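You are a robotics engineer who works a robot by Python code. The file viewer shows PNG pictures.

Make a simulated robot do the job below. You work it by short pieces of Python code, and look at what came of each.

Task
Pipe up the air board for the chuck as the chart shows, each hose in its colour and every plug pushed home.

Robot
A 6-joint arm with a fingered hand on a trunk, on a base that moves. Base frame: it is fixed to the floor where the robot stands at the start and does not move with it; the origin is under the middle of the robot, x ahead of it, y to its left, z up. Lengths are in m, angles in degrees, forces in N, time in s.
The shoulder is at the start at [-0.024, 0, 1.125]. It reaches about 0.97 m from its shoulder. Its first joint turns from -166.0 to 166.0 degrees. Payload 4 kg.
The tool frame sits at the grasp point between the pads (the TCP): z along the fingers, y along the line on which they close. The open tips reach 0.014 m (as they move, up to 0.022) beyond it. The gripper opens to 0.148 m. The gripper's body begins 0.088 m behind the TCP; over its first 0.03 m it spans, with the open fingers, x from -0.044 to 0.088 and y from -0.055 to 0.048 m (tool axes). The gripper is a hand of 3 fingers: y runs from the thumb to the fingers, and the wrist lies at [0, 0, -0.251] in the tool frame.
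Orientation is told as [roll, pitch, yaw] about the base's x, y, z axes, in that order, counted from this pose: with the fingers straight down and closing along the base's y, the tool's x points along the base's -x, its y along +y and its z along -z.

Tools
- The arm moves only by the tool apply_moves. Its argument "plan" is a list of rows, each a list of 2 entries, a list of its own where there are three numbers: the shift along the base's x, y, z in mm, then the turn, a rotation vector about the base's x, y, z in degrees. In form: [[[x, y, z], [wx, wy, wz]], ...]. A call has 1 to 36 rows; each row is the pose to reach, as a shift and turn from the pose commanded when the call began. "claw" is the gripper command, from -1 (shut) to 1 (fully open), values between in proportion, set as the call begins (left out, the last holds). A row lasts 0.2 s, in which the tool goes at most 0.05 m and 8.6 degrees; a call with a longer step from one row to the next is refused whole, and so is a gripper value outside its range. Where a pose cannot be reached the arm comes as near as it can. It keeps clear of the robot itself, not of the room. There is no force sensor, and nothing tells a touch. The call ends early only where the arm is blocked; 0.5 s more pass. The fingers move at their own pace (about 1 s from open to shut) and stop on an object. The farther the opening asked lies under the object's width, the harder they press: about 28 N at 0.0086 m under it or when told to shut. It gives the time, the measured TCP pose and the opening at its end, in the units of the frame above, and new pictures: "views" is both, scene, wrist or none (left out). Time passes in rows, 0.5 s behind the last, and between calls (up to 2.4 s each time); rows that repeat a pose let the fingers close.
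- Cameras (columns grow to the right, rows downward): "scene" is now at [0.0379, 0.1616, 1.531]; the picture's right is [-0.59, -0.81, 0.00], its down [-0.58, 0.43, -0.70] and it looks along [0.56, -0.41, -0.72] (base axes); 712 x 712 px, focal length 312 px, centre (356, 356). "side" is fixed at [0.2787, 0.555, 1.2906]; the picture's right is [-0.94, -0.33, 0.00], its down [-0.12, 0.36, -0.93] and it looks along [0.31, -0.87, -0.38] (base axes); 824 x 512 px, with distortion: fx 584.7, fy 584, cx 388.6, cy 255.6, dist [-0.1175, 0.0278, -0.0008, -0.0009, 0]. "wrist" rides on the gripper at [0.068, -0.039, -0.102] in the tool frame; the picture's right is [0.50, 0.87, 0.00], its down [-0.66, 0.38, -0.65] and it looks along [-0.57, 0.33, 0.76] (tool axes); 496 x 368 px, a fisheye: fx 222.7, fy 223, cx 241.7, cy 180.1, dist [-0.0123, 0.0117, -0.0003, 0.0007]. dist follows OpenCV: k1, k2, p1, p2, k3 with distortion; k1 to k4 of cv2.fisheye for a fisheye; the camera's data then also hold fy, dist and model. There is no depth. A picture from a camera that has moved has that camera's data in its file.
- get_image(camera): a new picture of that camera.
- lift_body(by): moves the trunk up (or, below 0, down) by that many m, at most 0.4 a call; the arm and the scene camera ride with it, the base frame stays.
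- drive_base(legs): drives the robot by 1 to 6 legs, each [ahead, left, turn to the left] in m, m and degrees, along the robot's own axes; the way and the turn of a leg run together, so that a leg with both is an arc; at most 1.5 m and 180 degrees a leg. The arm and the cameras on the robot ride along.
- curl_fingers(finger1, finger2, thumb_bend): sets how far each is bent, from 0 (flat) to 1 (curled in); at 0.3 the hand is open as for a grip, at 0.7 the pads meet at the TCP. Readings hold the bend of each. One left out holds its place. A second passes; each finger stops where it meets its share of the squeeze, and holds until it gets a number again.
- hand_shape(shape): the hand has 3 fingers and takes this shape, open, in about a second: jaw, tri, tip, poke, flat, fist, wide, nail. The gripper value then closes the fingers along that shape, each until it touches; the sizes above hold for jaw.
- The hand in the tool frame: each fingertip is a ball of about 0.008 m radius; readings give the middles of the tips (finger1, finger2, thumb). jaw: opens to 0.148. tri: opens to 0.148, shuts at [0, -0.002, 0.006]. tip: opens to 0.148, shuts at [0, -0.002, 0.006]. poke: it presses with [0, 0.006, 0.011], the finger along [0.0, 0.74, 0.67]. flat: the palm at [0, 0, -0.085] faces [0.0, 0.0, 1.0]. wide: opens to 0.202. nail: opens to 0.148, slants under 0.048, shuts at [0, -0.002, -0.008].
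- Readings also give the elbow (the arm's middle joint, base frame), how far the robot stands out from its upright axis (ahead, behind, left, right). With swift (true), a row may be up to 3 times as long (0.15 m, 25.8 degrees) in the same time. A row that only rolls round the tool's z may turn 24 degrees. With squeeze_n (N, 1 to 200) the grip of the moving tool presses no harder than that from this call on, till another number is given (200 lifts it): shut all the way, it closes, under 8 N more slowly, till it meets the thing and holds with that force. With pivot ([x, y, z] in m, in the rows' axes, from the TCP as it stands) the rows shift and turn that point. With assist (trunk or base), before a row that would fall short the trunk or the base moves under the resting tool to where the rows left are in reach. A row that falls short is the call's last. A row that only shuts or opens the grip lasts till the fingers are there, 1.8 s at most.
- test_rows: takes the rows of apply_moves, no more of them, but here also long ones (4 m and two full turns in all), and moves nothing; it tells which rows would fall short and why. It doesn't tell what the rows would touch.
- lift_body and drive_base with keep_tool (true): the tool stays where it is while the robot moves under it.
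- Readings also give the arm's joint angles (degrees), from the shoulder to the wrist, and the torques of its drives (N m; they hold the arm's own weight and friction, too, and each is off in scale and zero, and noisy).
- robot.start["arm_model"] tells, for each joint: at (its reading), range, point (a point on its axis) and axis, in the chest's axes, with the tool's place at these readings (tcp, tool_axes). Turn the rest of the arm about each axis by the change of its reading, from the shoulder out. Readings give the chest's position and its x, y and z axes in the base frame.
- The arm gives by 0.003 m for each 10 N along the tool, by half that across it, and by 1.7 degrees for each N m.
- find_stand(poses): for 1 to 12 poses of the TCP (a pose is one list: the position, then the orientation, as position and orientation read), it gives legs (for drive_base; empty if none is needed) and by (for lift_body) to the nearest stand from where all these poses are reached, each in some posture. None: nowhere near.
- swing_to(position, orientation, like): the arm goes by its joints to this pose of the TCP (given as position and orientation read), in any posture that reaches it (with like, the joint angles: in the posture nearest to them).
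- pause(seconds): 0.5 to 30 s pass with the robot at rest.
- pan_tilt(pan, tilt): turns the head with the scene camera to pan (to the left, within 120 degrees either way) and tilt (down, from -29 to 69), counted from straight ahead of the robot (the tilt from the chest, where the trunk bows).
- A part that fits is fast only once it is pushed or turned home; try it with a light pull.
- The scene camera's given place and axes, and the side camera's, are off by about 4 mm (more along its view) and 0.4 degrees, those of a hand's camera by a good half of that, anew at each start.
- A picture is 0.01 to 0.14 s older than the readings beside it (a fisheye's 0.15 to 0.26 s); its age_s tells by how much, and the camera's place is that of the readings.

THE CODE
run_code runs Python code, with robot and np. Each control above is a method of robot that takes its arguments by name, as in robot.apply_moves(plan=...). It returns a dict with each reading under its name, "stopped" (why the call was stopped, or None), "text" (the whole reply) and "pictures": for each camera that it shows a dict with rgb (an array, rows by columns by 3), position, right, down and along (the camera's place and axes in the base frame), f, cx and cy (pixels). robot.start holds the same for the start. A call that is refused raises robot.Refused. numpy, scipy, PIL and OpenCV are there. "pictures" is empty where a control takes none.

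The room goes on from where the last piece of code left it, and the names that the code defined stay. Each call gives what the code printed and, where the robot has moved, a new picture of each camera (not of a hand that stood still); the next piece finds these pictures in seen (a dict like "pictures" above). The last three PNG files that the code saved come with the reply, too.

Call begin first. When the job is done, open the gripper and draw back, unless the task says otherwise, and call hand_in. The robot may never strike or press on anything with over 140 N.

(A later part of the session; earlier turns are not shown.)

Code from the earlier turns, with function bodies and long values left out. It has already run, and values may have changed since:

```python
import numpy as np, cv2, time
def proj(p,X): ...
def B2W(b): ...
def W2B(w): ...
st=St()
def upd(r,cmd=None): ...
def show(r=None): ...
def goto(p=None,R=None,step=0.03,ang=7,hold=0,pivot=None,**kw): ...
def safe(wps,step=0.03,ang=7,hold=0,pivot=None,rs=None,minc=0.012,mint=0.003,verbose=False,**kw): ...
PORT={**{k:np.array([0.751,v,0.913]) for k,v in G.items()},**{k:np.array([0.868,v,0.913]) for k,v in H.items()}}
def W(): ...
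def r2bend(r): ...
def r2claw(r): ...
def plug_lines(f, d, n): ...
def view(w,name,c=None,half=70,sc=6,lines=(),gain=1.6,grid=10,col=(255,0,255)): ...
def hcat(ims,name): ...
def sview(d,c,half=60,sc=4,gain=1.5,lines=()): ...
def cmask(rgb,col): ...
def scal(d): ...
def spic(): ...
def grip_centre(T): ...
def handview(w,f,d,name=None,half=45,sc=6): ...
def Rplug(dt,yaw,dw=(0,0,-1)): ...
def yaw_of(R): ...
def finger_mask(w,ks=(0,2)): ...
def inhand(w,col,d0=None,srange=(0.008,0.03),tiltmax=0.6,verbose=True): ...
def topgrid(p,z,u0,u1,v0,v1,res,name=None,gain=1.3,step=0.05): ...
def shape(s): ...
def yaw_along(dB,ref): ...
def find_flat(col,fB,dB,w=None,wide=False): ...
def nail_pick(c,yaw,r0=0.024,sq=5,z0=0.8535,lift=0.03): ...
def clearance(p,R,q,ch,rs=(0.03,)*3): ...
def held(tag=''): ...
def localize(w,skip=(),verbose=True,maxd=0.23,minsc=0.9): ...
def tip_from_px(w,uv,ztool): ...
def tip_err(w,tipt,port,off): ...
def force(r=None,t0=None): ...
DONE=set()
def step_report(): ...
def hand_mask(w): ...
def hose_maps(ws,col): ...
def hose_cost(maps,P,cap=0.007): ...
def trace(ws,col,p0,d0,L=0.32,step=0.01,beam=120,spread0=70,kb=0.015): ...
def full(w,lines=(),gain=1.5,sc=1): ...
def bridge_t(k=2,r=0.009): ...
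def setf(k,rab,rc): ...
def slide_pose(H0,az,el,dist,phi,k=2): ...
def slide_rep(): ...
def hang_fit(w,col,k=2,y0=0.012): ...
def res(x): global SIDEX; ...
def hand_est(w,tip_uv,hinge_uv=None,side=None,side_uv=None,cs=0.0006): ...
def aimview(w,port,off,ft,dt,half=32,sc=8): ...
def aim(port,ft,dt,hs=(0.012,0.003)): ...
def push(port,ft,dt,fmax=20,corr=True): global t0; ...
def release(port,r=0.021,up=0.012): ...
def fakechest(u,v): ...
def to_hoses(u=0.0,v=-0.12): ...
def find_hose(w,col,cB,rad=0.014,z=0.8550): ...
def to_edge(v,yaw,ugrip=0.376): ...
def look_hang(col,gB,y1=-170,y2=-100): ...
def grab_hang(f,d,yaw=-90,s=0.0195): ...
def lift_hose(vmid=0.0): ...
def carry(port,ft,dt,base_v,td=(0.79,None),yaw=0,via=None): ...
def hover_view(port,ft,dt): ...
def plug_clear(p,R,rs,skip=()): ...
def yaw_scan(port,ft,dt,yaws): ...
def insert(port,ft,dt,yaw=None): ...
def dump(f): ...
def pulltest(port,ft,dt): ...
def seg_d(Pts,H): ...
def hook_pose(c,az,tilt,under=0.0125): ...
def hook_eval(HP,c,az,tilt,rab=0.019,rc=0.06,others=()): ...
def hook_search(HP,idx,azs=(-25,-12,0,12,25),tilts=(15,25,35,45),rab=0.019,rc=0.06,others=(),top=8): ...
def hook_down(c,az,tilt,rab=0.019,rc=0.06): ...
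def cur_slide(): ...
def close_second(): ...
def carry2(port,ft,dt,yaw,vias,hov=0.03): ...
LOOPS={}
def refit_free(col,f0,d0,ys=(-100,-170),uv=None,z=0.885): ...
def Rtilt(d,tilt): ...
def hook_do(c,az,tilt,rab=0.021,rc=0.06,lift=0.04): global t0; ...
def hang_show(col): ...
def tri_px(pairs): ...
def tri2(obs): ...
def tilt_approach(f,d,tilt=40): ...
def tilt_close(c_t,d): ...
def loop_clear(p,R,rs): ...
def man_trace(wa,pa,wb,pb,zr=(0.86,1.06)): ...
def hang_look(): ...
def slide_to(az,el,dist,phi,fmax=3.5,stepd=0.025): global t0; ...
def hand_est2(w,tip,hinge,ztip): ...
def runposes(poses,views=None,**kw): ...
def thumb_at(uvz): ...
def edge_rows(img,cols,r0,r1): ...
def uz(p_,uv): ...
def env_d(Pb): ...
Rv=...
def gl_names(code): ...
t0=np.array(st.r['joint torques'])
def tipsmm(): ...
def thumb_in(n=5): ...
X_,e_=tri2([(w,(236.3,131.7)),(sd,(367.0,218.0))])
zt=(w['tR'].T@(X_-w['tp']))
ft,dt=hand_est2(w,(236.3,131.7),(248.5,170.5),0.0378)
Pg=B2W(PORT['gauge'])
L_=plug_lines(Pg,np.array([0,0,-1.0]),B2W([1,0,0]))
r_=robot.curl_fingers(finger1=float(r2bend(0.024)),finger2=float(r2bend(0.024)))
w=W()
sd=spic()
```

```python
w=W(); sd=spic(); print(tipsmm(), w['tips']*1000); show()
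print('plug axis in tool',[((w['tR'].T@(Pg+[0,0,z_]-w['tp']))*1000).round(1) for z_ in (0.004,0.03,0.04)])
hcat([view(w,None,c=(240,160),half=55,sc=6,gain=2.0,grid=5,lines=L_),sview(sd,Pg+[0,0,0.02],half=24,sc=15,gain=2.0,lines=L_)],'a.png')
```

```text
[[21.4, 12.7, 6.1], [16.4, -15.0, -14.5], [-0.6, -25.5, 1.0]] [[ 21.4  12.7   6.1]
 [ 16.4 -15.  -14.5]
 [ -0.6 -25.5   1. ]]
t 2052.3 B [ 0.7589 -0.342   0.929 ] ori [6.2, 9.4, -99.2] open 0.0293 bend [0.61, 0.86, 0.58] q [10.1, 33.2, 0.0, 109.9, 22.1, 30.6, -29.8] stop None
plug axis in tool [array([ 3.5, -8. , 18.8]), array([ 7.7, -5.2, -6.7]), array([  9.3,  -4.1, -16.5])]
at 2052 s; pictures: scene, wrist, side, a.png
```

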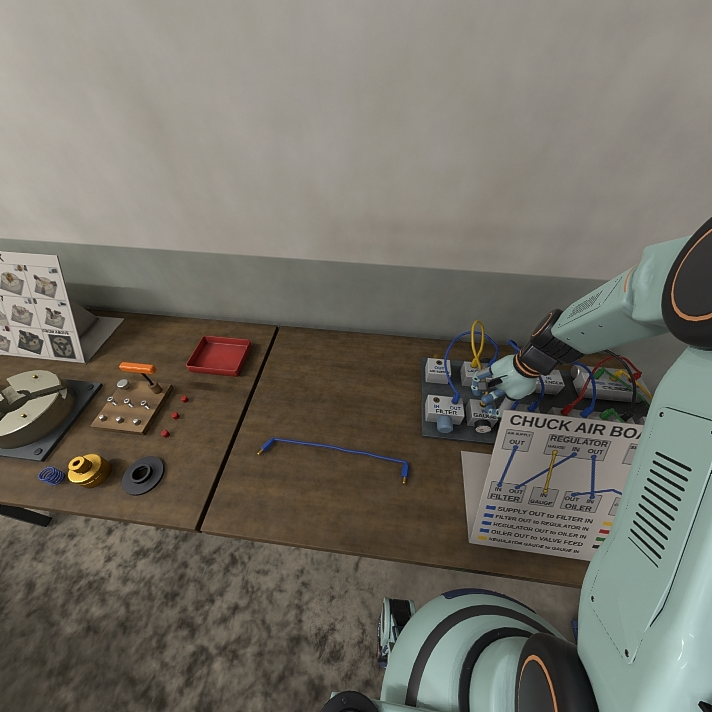

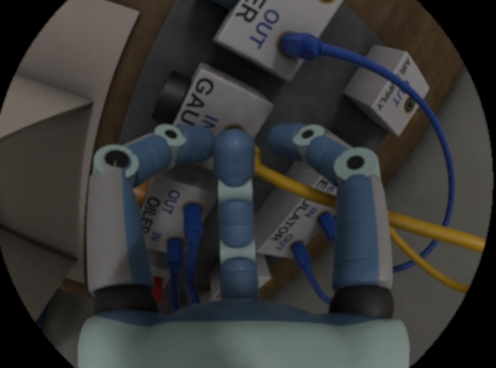

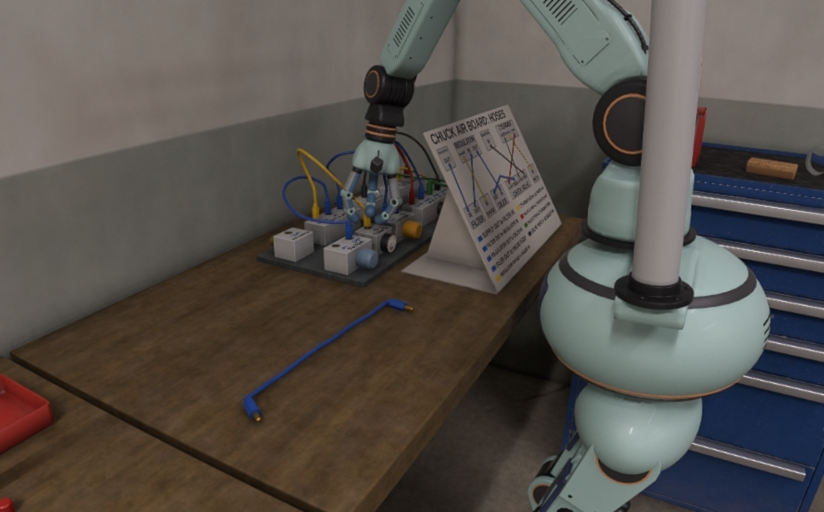

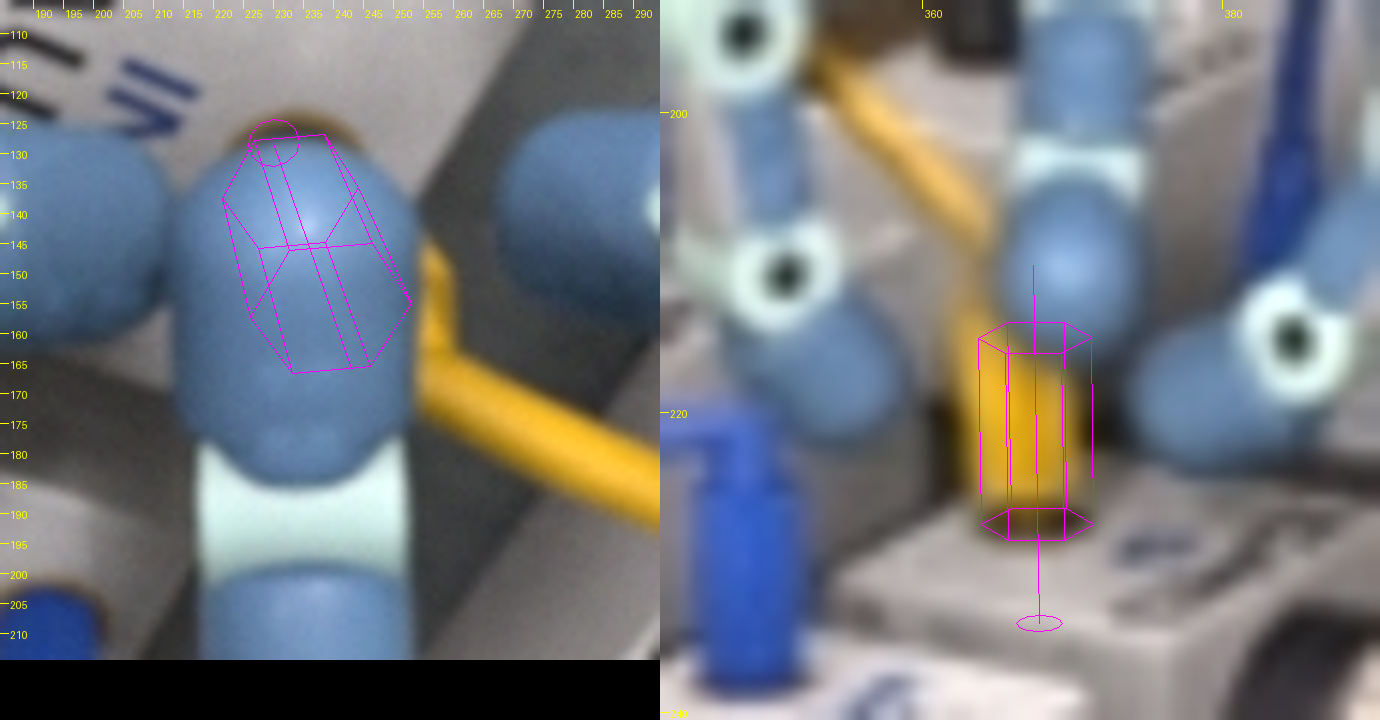

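```python
r_=robot.curl_fingers(finger1=float(r2bend(0.045))); upd(r_,(st.cp,st.cR)); print(tipsmm())
sh=st.cR@np.array([-0.5,-0.866,0])*0.014; sh[2]=0.004
goto(st.cp+sh,step=0.003,hold=4); print(tipsmm())
w=W(); sd=spic()
print('plug axis in tool',[((w['tR'].T@(Pg+[0,0,z_]-w['tp']))*1000).round(1) for z_ in (0.004,0.03,0.04)])
hcat([view(w,None,c=(245,160),half=55,sc=6,gain=2.0,grid=5,lines=L_),sview(sd,Pg+[0,0,0.02],half=24,sc=15,gain=2.0,lines=L_)],'a.png')
```

```text
[[38.8, 22.4, 6.3], [15.9, -15.0, -15.7], [-0.6, -25.5, 1.0]]
[[39.3, 22.1, 6.6], [-20.2, 12.7, 6.4], [-0.6, -25.5, 1.0]]
plug axis in tool [array([ 8.7, -0.4, 21.7]), array([12.8,  2.3, -3.8]), array([ 14.3,   3.4, -13.6])]
at 2057 s; pictures: scene, wrist, side, a.png
```

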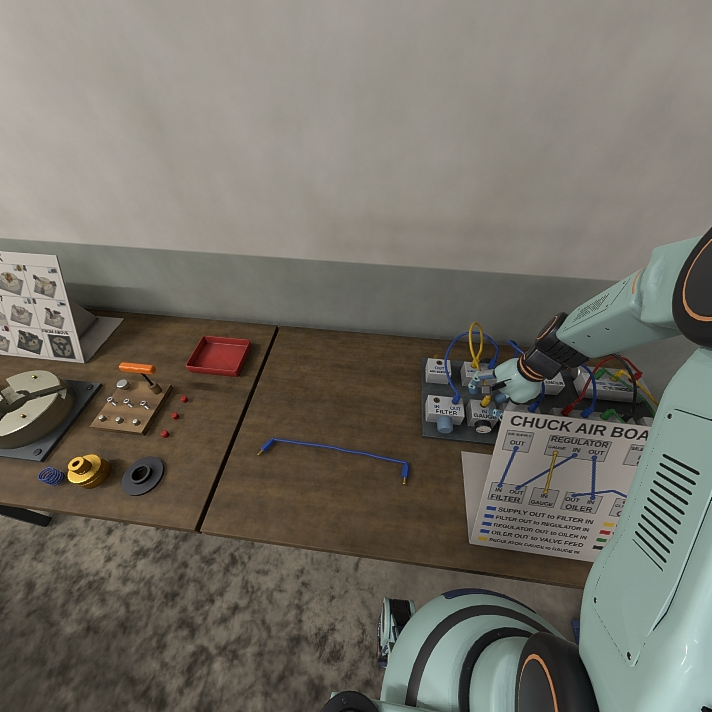

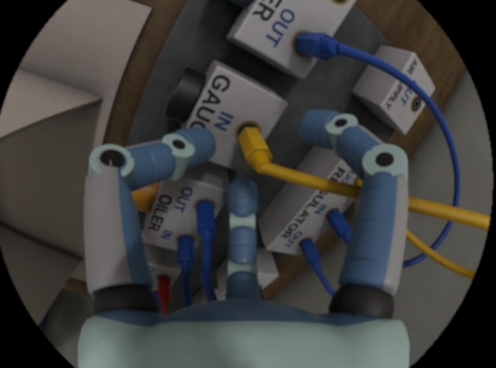

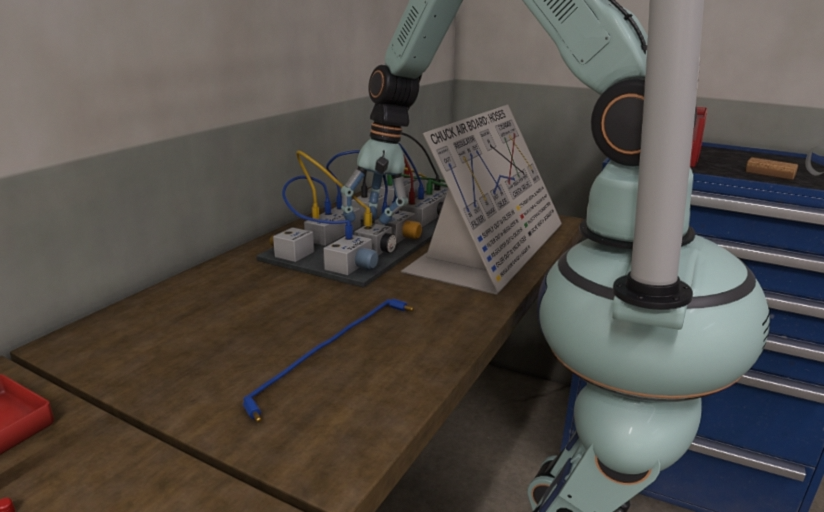

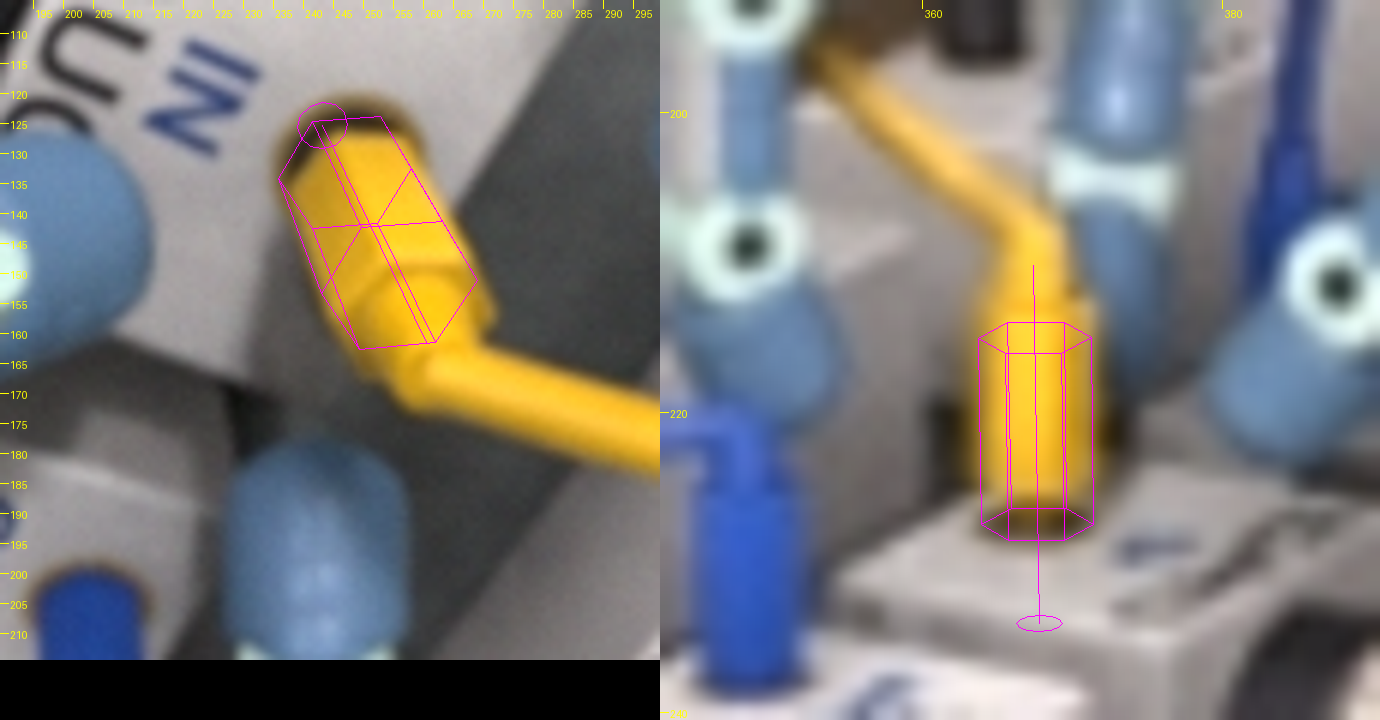

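```python
safe([(B2W(PORT['gauge']+[0,0,0.0275]),Rv(-90))],step=0.004,ang=3,hold=2,rs=(0.025,)*3)
goto(claw=r2claw(0.023),hold=3); print(tipsmm())
w=W()
print('plug axis in tool',[((w['tR'].T@(Pg+[0,0,z_]-w['tp']))*1000).round(1) for z_ in (0.004,0.03)])
L2=plug_lines(Pg+[0,0,0.004],np.array([0,0,-1.0]),B2W([1,0,0]))
hcat([view(w,None,c=(242,155),half=45,sc=8,gain=2.0,grid=5,lines=L2),sview(spic(),Pg+[0,0,0.02],half=24,sc=15,gain=2.0,lines=L2)],'a.png')
```

```text
[[20.0, 11.2, 6.1], [-20.4, 11.3, 6.0], [-0.2, -21.7, 6.1]]
plug axis in tool [array([ 1.6, -0.7, 24.9]), array([ 1.6, -0.6, -1.1])]
at 2060 s; pictures: scene, wrist, side, a.png
```

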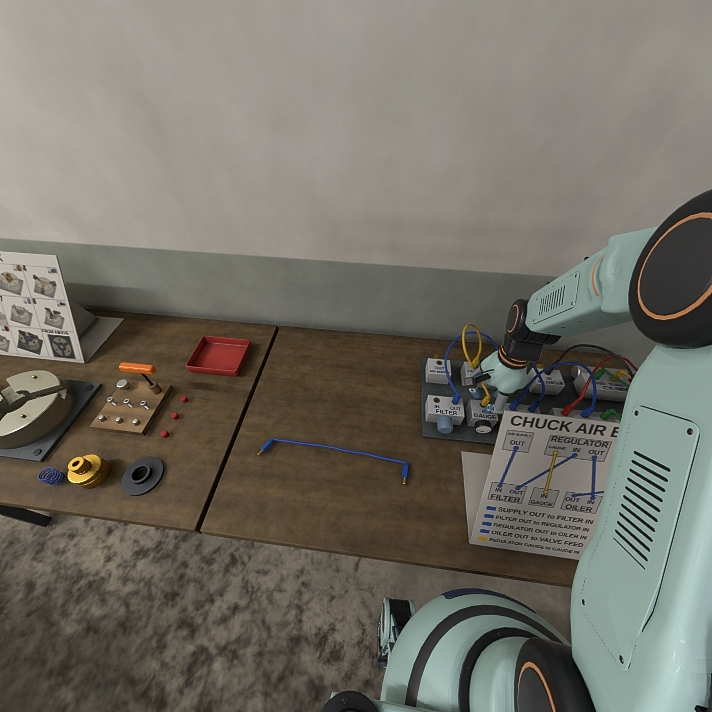

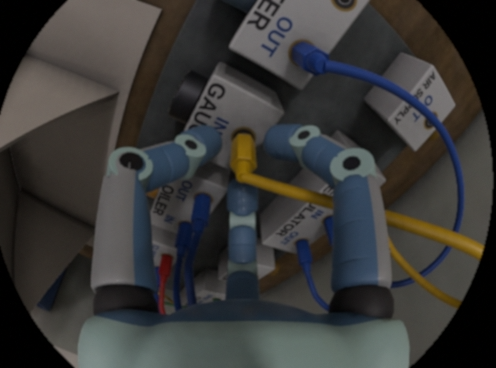

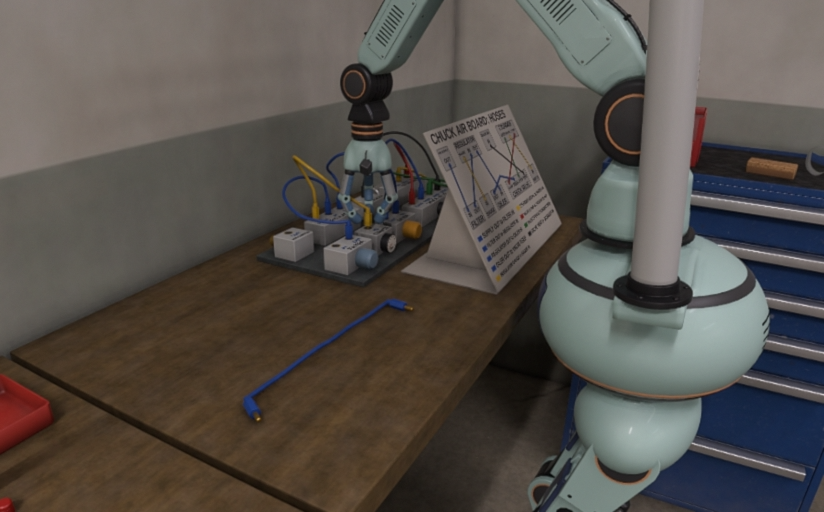

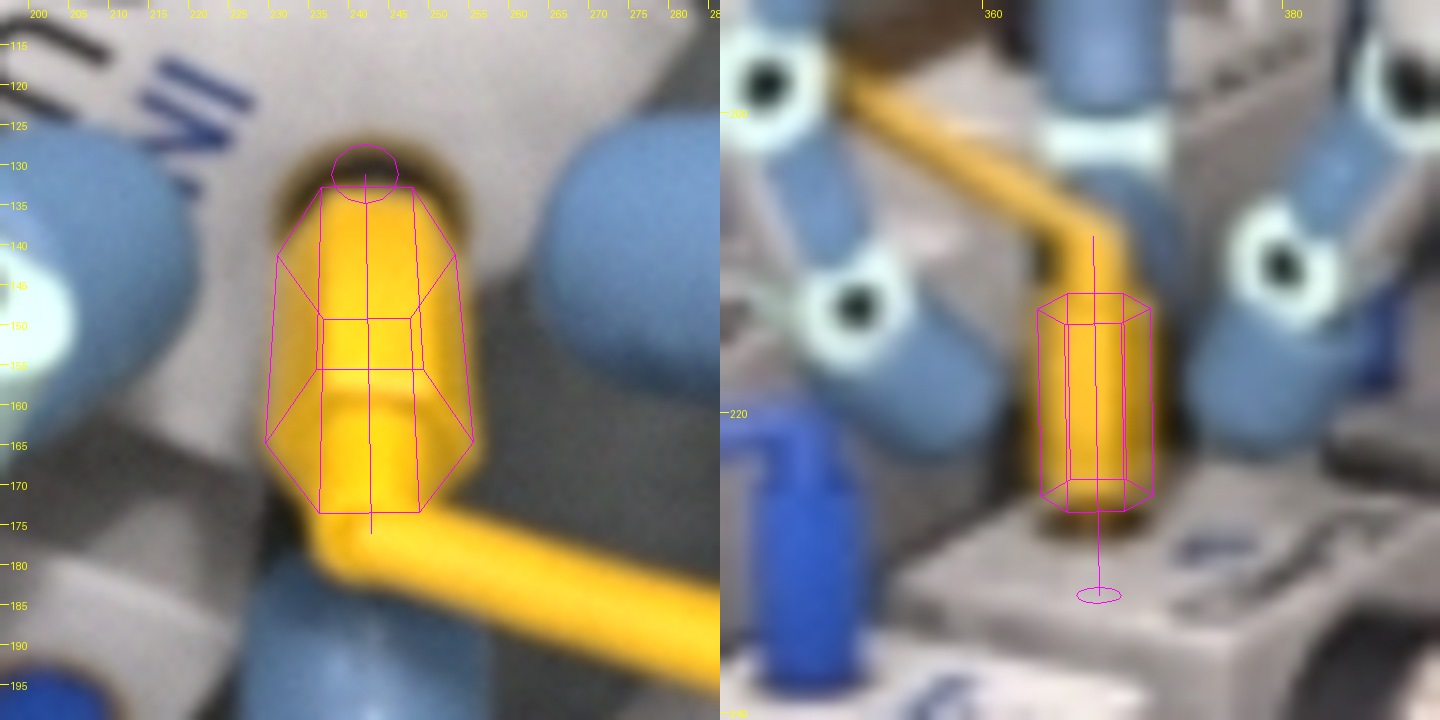

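```python
goto(st.cp+st.cR@np.array([0.0008,-0.0005,0.002]),step=0.003,hold=1)
goto(claw=-1,squeeze_n=8,hold=4); held()
goto(squeeze_n=25,hold=3); held(); print(tipsmm())
dt=np.array([0,0,1.0]); ft=st.R.T@(Pg+[0,0,0.004]-st.p); print(ft*1000)
st.off=np.zeros(3)
def push_more(port,ft,dt,fmax=20,n=14):
    global t0
    t0=np.array(st.r['joint torques']); log=[]; P_=B2W(PORT[port])
    for i in range(n):
        goto(st.cp-[0,0,0.0015]); F=force(t0=t0); dep=(P_-(st.p+st.R@(ft+0.014*dt)))[2]
        log.append('%.1f:%.0f(%.0f,%.0f)'%(dep*1000,F[2],F[0],F[1]))
        if F[2]>fmax or dep>0.0185: break
    print('push',' '.join(log)); held(); return F[2]>fmax,dep
ok,dep=push_more('gauge',ft,dt)
if ok and dep>0.0125:
    if pulltest('gauge',ft,dt):
        DONE.add('gauge'); im_=release('gauge'); hcat([im_,sview(spic(),Pg+[0,0,0.02],half=24,sc=11,gain=2.0,lines=L_)],'a.png')
show()
```

```text
held  c [0.2 0.4 6.2] rad 12.2 open 0.0067
held  c [-0.2  0.3  6.1] rad 11.4 open 0.0066
[[9.8, 5.7, 6.3], [-9.8, 6.3, 5.9], [0.2, -11.0, 6.0]]
[ 1.2703  0.3788 22.4023]
push 9.5:5(-0,-0) 9.9:9(-0,-0) 10.8:10(0,0) 11.6:12(1,-1) 12.2:15(1,-1) 15.8:12(0,-0) 15.8:11(1,-0) 16.1:16(-0,0) 16.4:20(-0,3) 16.6:24(-1,1)
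held  c [-0.   0.4  5.7] rad 11.5 open 0.0068
pull depth:F 15.6:1 14.8:1 14.6:-5 14.3:-8 15.1:11 14.6:-2 HOLDS
t 2073.6 B [ 0.7535 -0.3366  0.9406] ori [0.1, -0.1, -100.1] open 0.025 bend [0.63, 0.63, 0.63] q [4.3, 32.5, 0.0, 107.1, 0.5, 36.3, -5.2] stop None
at 2074 s; pictures: scene, wrist, side, a.png
```

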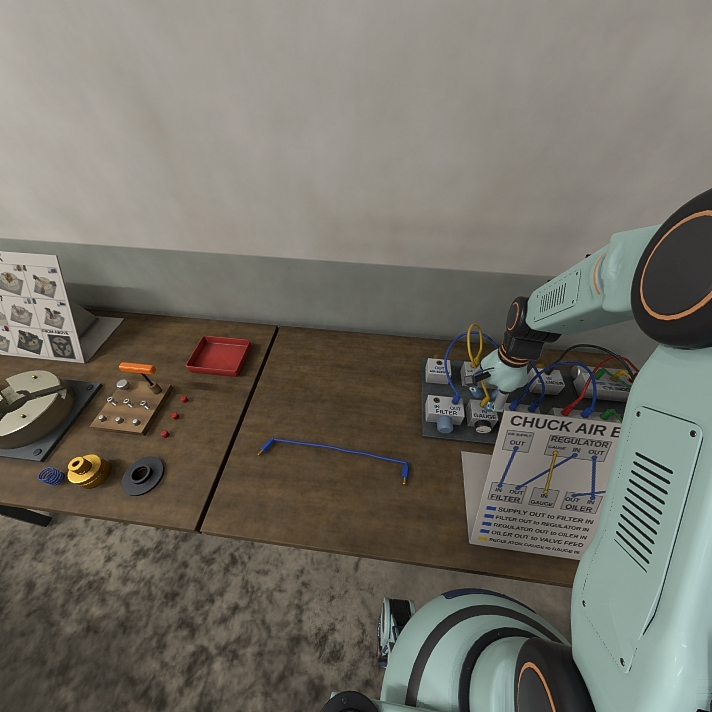

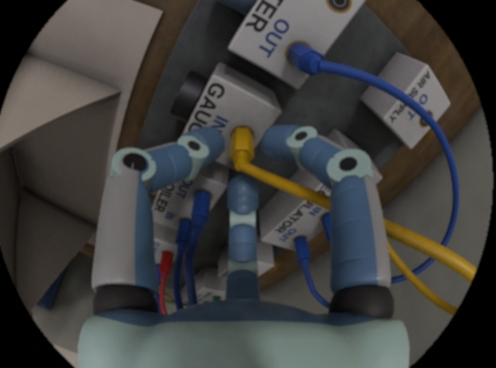

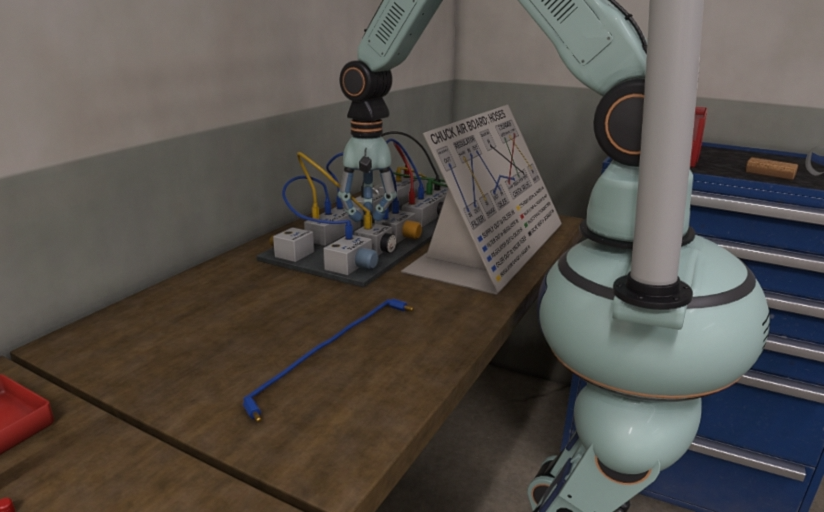

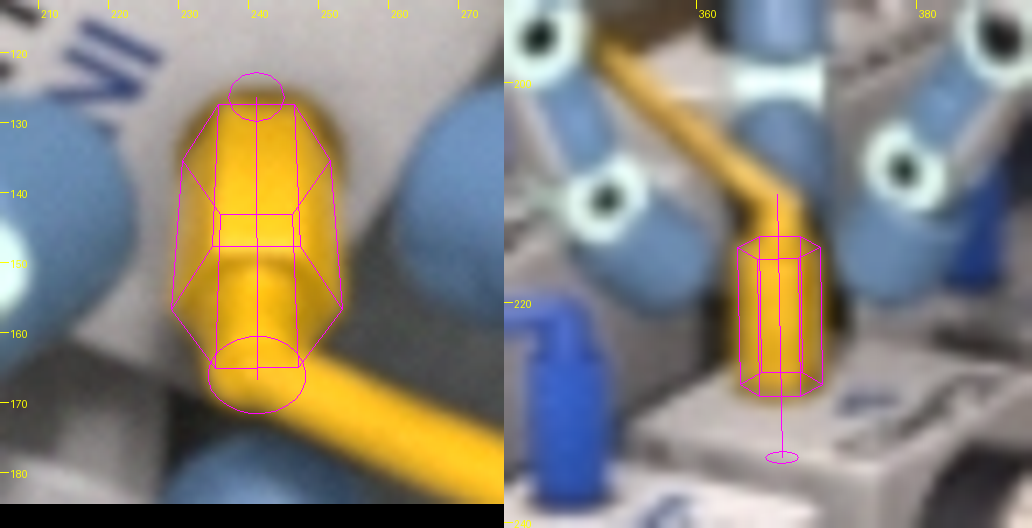

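```python
goto(claw=r2claw(0.03),hold=2)
pB=W2B(st.cp)
safe([(B2W([pB[0]-0.002,pB[1],1.00]),st.cR),(B2W([pB[0]-0.01,pB[1]+0.005,1.09]),Rv(-90)),(B2W([0.77,-0.28,1.15]),Rv(-90))],step=0.012,rs=(0.03,)*3)
safe([(B2W([0.81,-0.25,1.15]),Rv(-170))],claw=0.6,hold=3,rs=(0.07,)*3); wb=W()
safe([(B2W([0.81,-0.25,1.15]),Rv(-50))],hold=3,rs=(0.07,)*3); wa=W()
sd=spic()
g_=B2W([0.83,-0.30,0.98])
hcat([view(wa,None,c=proj(wa,g_),half=90,sc=4,gain=1.8),view(wb,None,c=proj(wb,g_),half=90,sc=4,gain=1.8)],'a.png')
sview(sd,g_,half=70,sc=6).save('b.png')
```

```text
at 2087 s; pictures: scene, wrist, side, a.png, b.png
```

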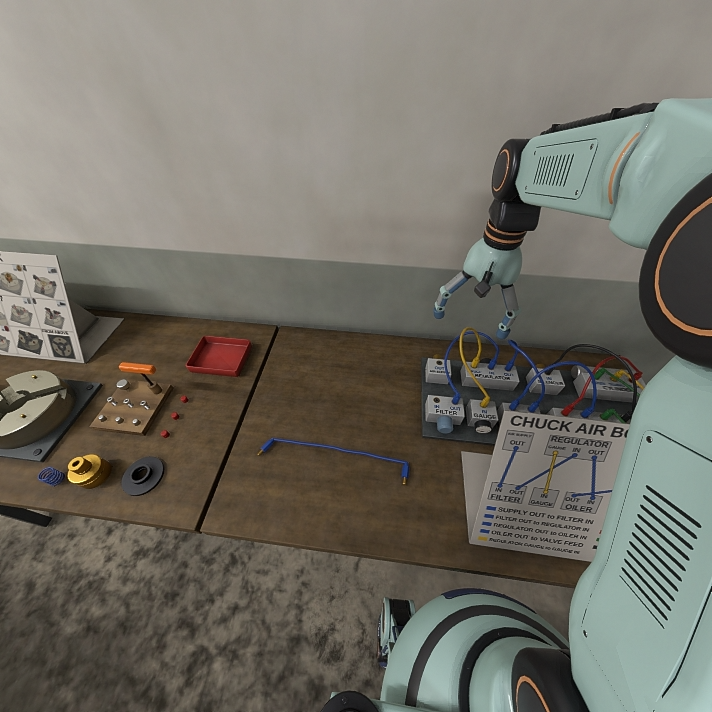

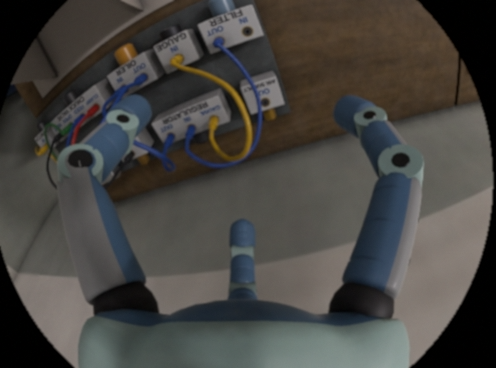

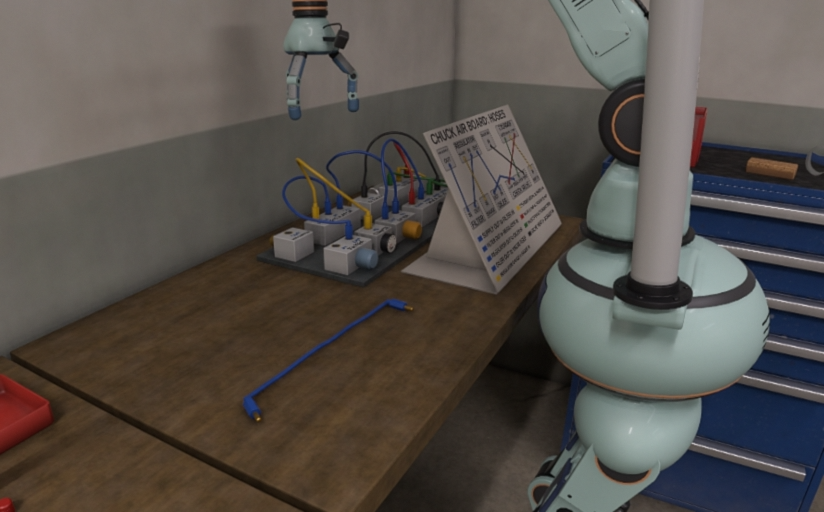

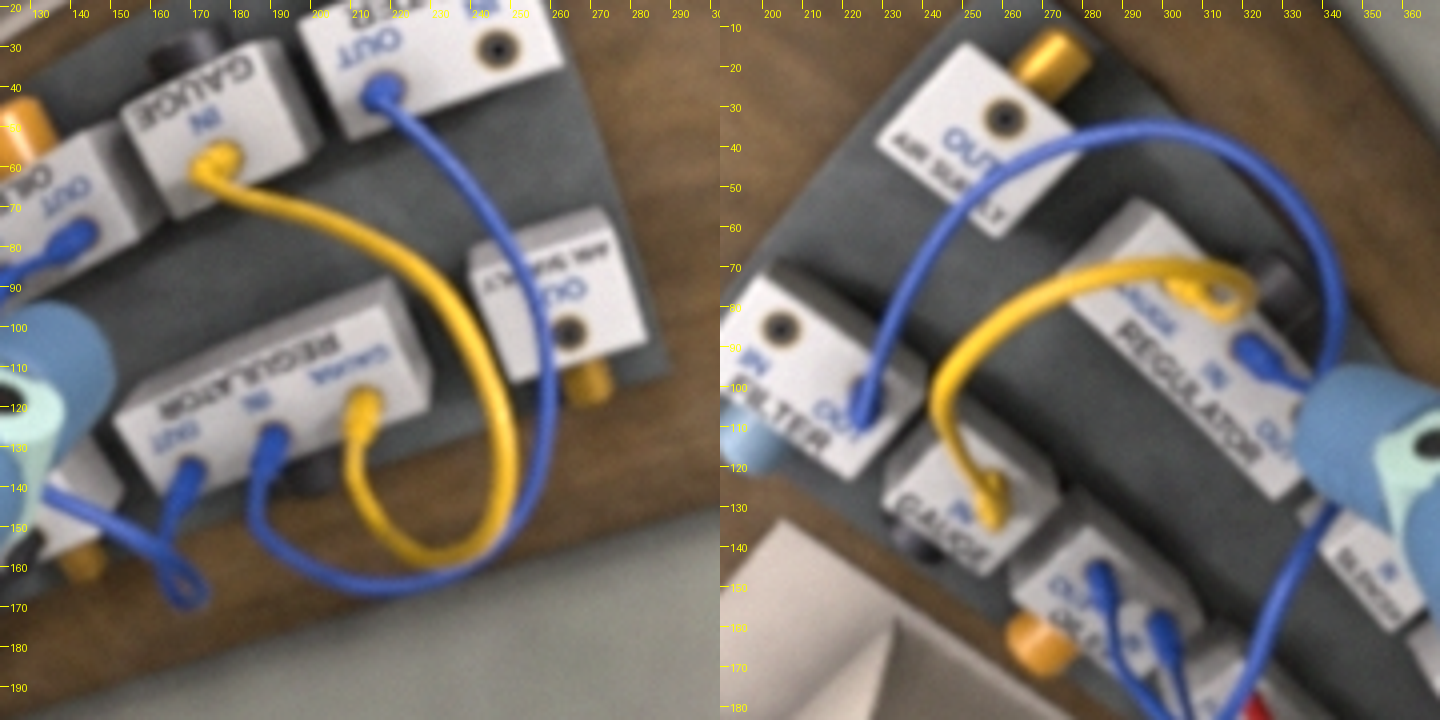

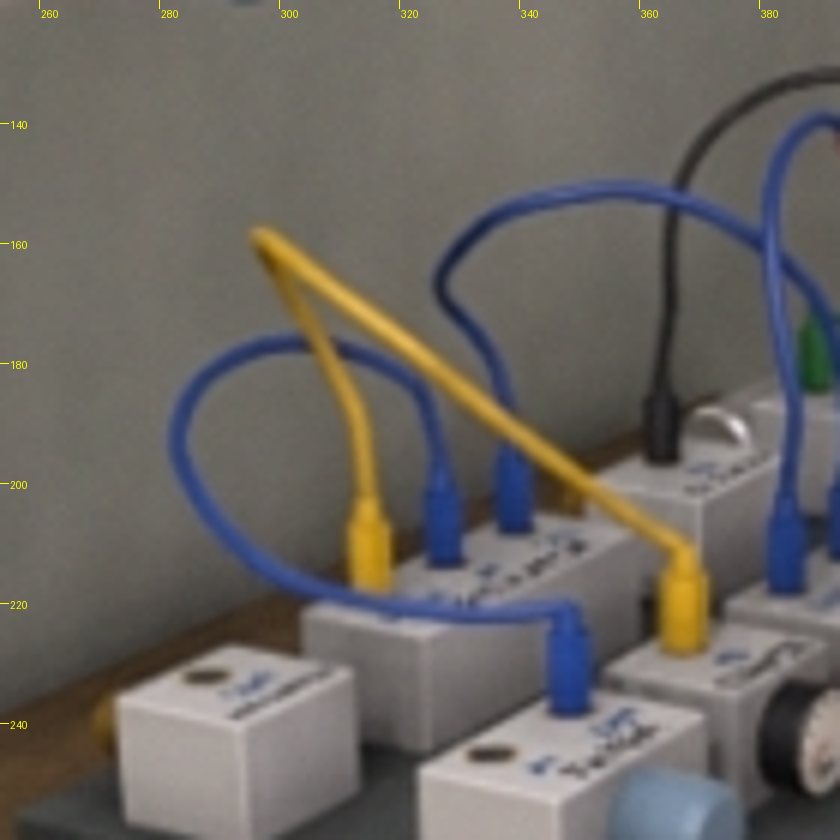

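```python
py_=[(211,136),(215,148),(224,156),(235,158),(245,151),(249,135),(246,116),(237,97),(222,82),(203,72),(185,67),(174,62)]
Ya=man_trace(wa,py_,wb,[(313,78),(318,81),(321,77),(315,73),(300,70),(283,72),(266,79),(252,89),(245,100),(246,112),(252,124),(258,133)],zr=(0.935,1.07))
dump(to_hoses); dump(grab_hang); dump(lift_hose)
sp=to_hoses(0.0,-0.07)
topgrid(sp,0.855,0.42,0.80,-0.25,0.28,0.0008,step=0.05).save('a.png'); show()
```

```text
[ 0.8775 -0.3284  0.955 ] 0.05
[ 0.8779 -0.3174  0.995 ] 2.02
[ 0.8824 -0.3043  1.015 ] 0.0
[ 0.8783 -0.2869  1.0335] 0.1
[ 0.8674 -0.2703  1.0425] 0.11
[ 0.8499 -0.2594  1.0415] 0.09
[ 0.8311 -0.256   1.033 ] 0.01
[ 0.8102 -0.2586  1.024 ] 0.0
[ 0.794  -0.2713  1.0005] 0.04
[ 0.7777 -0.2919  0.979 ] 0.02
[ 0.7642 -0.3157  0.96  ] 0.07
[ 0.7526 -0.3345  0.936 ] 0.02

 base_now + NULL ()0 <unpack_sequenc> =>b, _ 
 safe + NULL B2W + NULL 0.74 np clip + NULL|self W2B + NULL st cp ()1 1 <binary_subscr> b 1 <binary_subscr> 0.1 <binary_op -> b 1 <binary_subscr> 0.1 <binary_op +> ()3 1.2 <build_list> ()1 None <build_tuple> B2W + NULL b 0 <binary_subscr> 0.4 <binary_op +> b 1 <binary_subscr> 0.03 <binary_op +> 1.21 <build_list> ()1 Rv + NULL 0 ()1 <build_tuple> <build_list> (0.05, 0.05, 0.05) 0 ('rs', 'claw') ()3 
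 drive_to + NULL u, v 0 ()3 
 robot pan_tilt + NULL|self 8 50 ('pan', 'tilt') ()2 =>r upd + NULL r st cp st cR <build_tuple> ()2 r 'pictures' <binary_subscr> 'scene' <binary_subscr> <return_value>

 <make_cell dn> 
 f, d s <binary_op *> <binary_op -> =>c Rv + NULL yaw ()1 =>R, c R <build_list> (0, 0, 0.006) <list_extend> <binary_op @> <binary_op -> =>p 
 safe + NULL p <build_list> (0, 0, 0.06) <list_extend> <binary_op +> R <build_tuple> <build_list> r2claw + NULL 0.023 ()1 2 (0.023, 0.023, 0.023) 8 ('claw', 'hold', 'rs', 'squeeze_n') ()5 
 safe + NULL p, R <build_tuple> <build_list> 0.008 1 (0.023, 0.023, 0.023) ('step', 'hold', 'rs') ()4 W + NULL ()0 =>w0 np array + NULL|self <build_list> (0, 0, -1.0) <list_extend> ()1 =>dn 
 1.5 w0 'wt' =>_SUBSCR fit_plug + NULL st hv w0 <build_list> <binary_op +> st col f, d dn <build_tuple> <code object <lambda> at 0x7f08f752bc90, file "<string>", line 18> <make_function> <set_function_a closure> ((1.5, 10), (0.7, 5)) ('iters',) ()6 <unpack_sequenc> =>f, d =>e print + NULL 'refit' W2B + NULL f ()1 W2B + NULL d ()1 'e %.2f' e <binary_op %> ()4 
 f, d s <binary_op *> <binary_op -> =>c, c w0 'tp' <binary_subscr> w0 'tR' <binary_subscr> <build_list> (0, 0, 0.006) <list_extend> <binary_op @> <binary_op +> <binary_op -> =>dp print + NULL 'corr' W2B + NULL dp ()1 1000 <binary_op *> round + NULL|self 1 ()1 ()2 safe + NULL st cp dp <binary_op +> R <build_tuple> <build_list> 0.004 1 (0.023, 0.023, 0.023) ('step', 'hold', 'rs') ()4 W + NULL ()0 =>w0 
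 goto + NULL -1 8 4 ('claw', 'squeeze_n', 'hold') ()3 held + NULL ()0 goto + NULL 25 2 ('squeeze_n', 'hold') ()2 held + NULL ()0 W + NULL ()0 =>w 
 hcat + NULL view + NULL w0 None (242, 152) 45 5 2 ('c', 'half', 'sc', 'gain') ()6 view + NULL w None (242, 156) 32 10 2 5 ('c', 'half', 'sc', 'gain', 'grid') ()7 sview + NULL spic + NULL ()0 st p 45 5 ()4 <build_list> 'a.png' ()2 w <return_value>

 W2B + NULL st cp ()1 =>pB 
 safe + NULL st cp <build_list> (0, 0, 0.08) <list_extend> <binary_op +> None <build_tuple> B2W + NULL 0.45 pB 1 <binary_subscr> 1.03 <build_list> ()1 None <build_tuple> <build_list> 0.015 1 ('step', 'hold') ()3 held + NULL ()0 
 safe + NULL B2W + NULL 0.5 pB 1 <binary_subscr> 0.5 <binary_op *> vmid 0.5 <binary_op *> <binary_op +> 1.17 <build_list> ()1 Rv + NULL -70 ()1 <build_tuple> B2W + NULL 0.47 vmid 1.31 <build_list> ()1 Rv + NULL 0 ()1 <build_tuple> <build_list> 0.015 4 2 ('step', 'ang', 'hold') ()4 held + NULL ()0 <return_const None>
base (array([ 0.007 , -0.0691]), -0.3000000000000007) None chest [-0.0292 -0.0689  1.1703] [0.469, 0.26, 0.334, 0.26]
t 2093.6 B [ 0.4041 -0.0357  1.2093] ori [0.1, 0.2, -9.7] open 0.0726 bend [0.5, 0.5, 0.5] q [-5.1, 0.5, 0.0, 104.8, -0.3, 70.9, -85.4] stop None
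at 2094 s; pictures: scene, wrist, side, a.png
```

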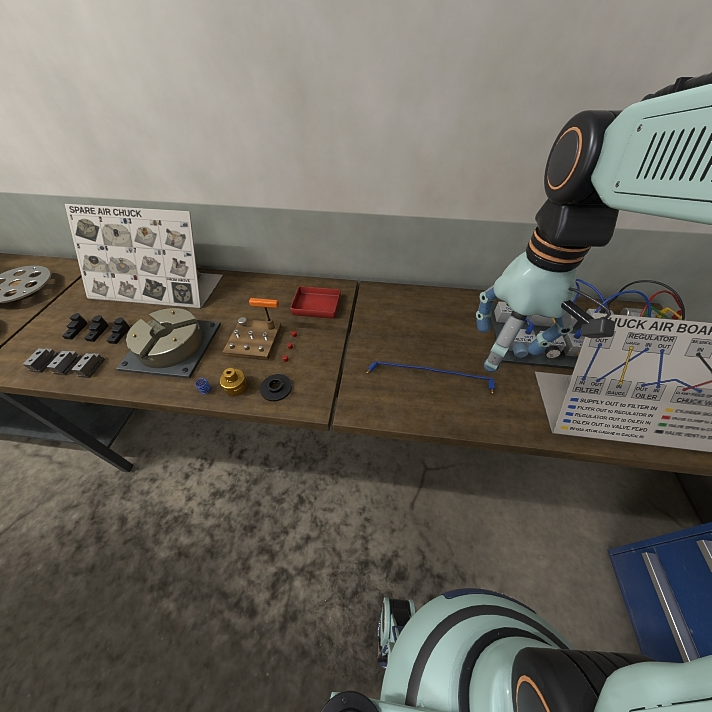

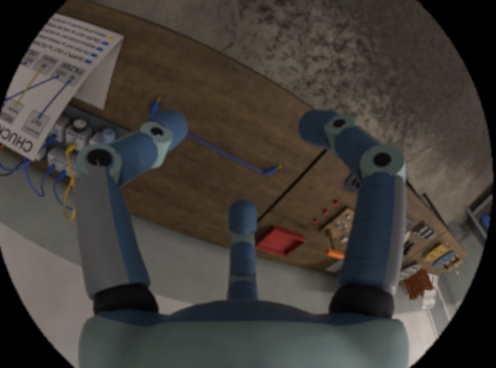

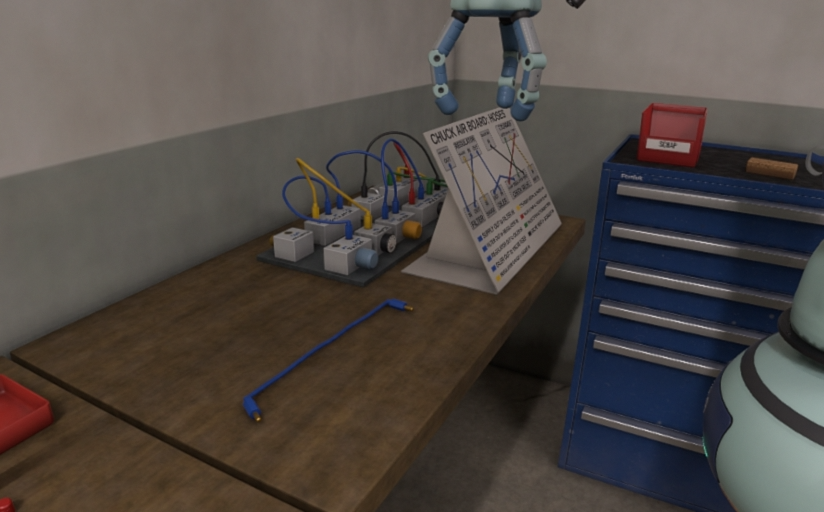

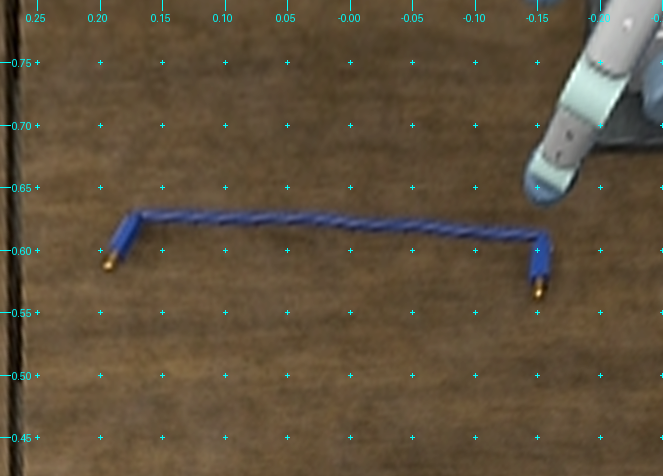

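```python
LOOPS['yellow2']=np.vstack([B2W([0.873,-0.327,0.941]),Ya[1:-1],B2W([0.753,-0.336,0.941])])
safe([(B2W([0.56,0.10,1.05]),Rv(-70)),(B2W([0.622,0.148,0.895]),Rv(-90))],rs=(0.05,)*3,hold=1)
shape('nail'); goto(claw=0.2,hold=3); w=W()
pf,pd=find_flat('blue',(0.597,0.188),(-0.85,0.5),w)[:2]
hg=pf-pd*0.0355; print('hinge',W2B(hg))
hc,hd=find_hose(w,'blue',W2B(hg)+np.array([0,-0.02,0]),rad=0.010)
print(W2B(hc),W2B(hd),yaw_along(W2B(hd),-90))
hcat([st.pv,topgrid(w,0.855,0.56,0.68,0.08,0.22,0.0003,step=0.02)],'a.png')
```

```text
flat plug [0.5964 0.1799 0.8567] [-0.8539  0.5204 -0.0064] e 0.19
hinge [0.6268 0.1614 0.857 ]
hose [0.6263 0.1415 0.855 ] [0.0133 0.9999 0.    ] width 5.7
[0.6263 0.1415 0.855 ] [0.0133 0.9999 0.    ] -90.75925368262348
at 2101 s; pictures: scene, wrist, side, a.png
```

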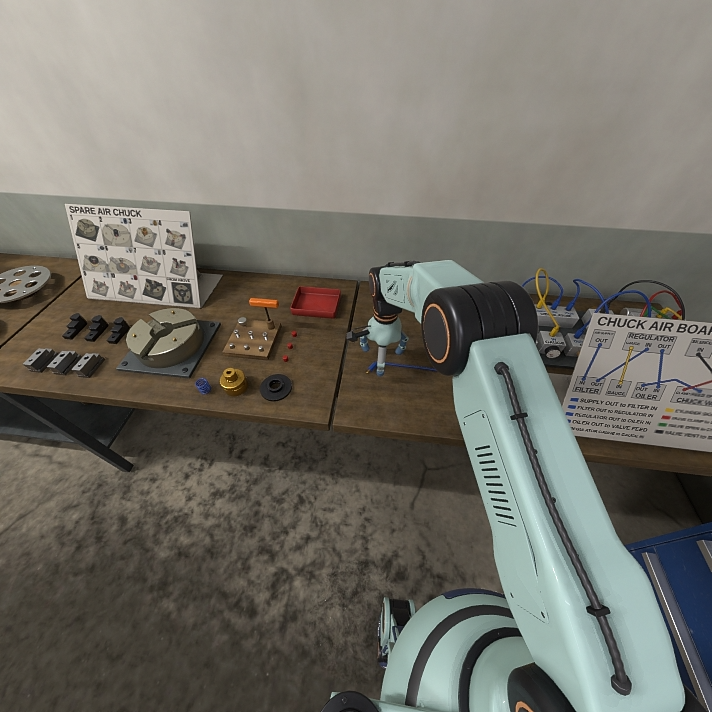

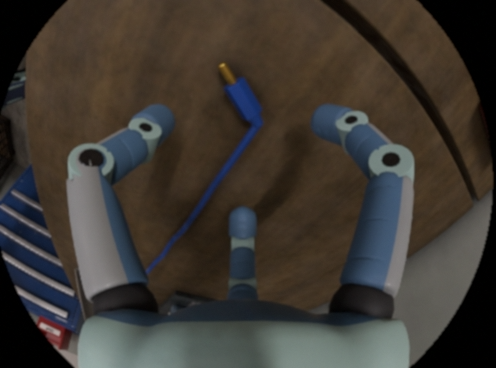

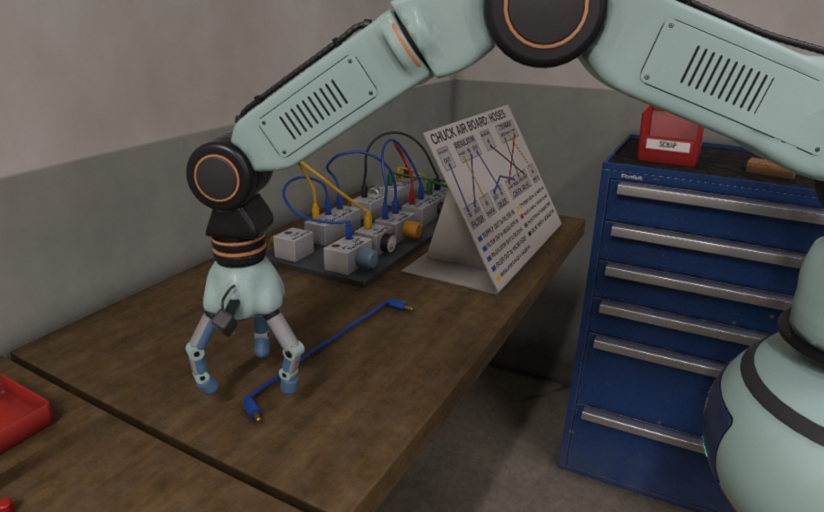

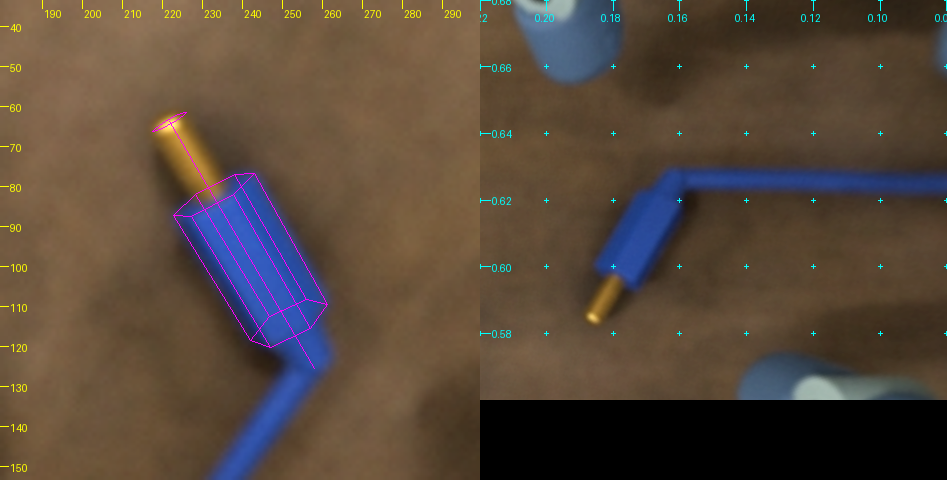

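```python
nail_pick(hc,yaw_along(W2B(hd),-90),r0=0.022,z0=0.854,lift=0.05)
held()
safe([(B2W([0.655,0.06,1.04]),Rv(-75)),(B2W([0.665,-0.03,1.13]),Rv(-35))],step=0.015,ang=4,rs=(0.02,)*3,hold=2)
held(); show()
```

```text
down dz 1.1 [0.8648 0.8628 0.8634] [-0.12 -0.35 -0.14 -0.1  -0.03  0.02  0.03]
shut [[0.0085, 0.0047, -0.0062], [-0.0088, 0.0053, -0.0062], [0.0002, -0.011, -0.0066]] 0.0
lift [[0.0085, 0.0047, -0.0062], [-0.0088, 0.0053, -0.0062], [0.0, -0.009, -0.0061]] 0.0
held  c [-0.3  0.7 -6.2] rad 9.9 open 0.0
held  c [ 3.6 -1.7 -6.8] rad 8.6 open 0.0
Traceback (most recent call last):
  File "code279", line 4, in <module>
    held(); show()
    ~~~~^^
Exception: lost
at 2113 s; pictures: scene, wrist, side
```

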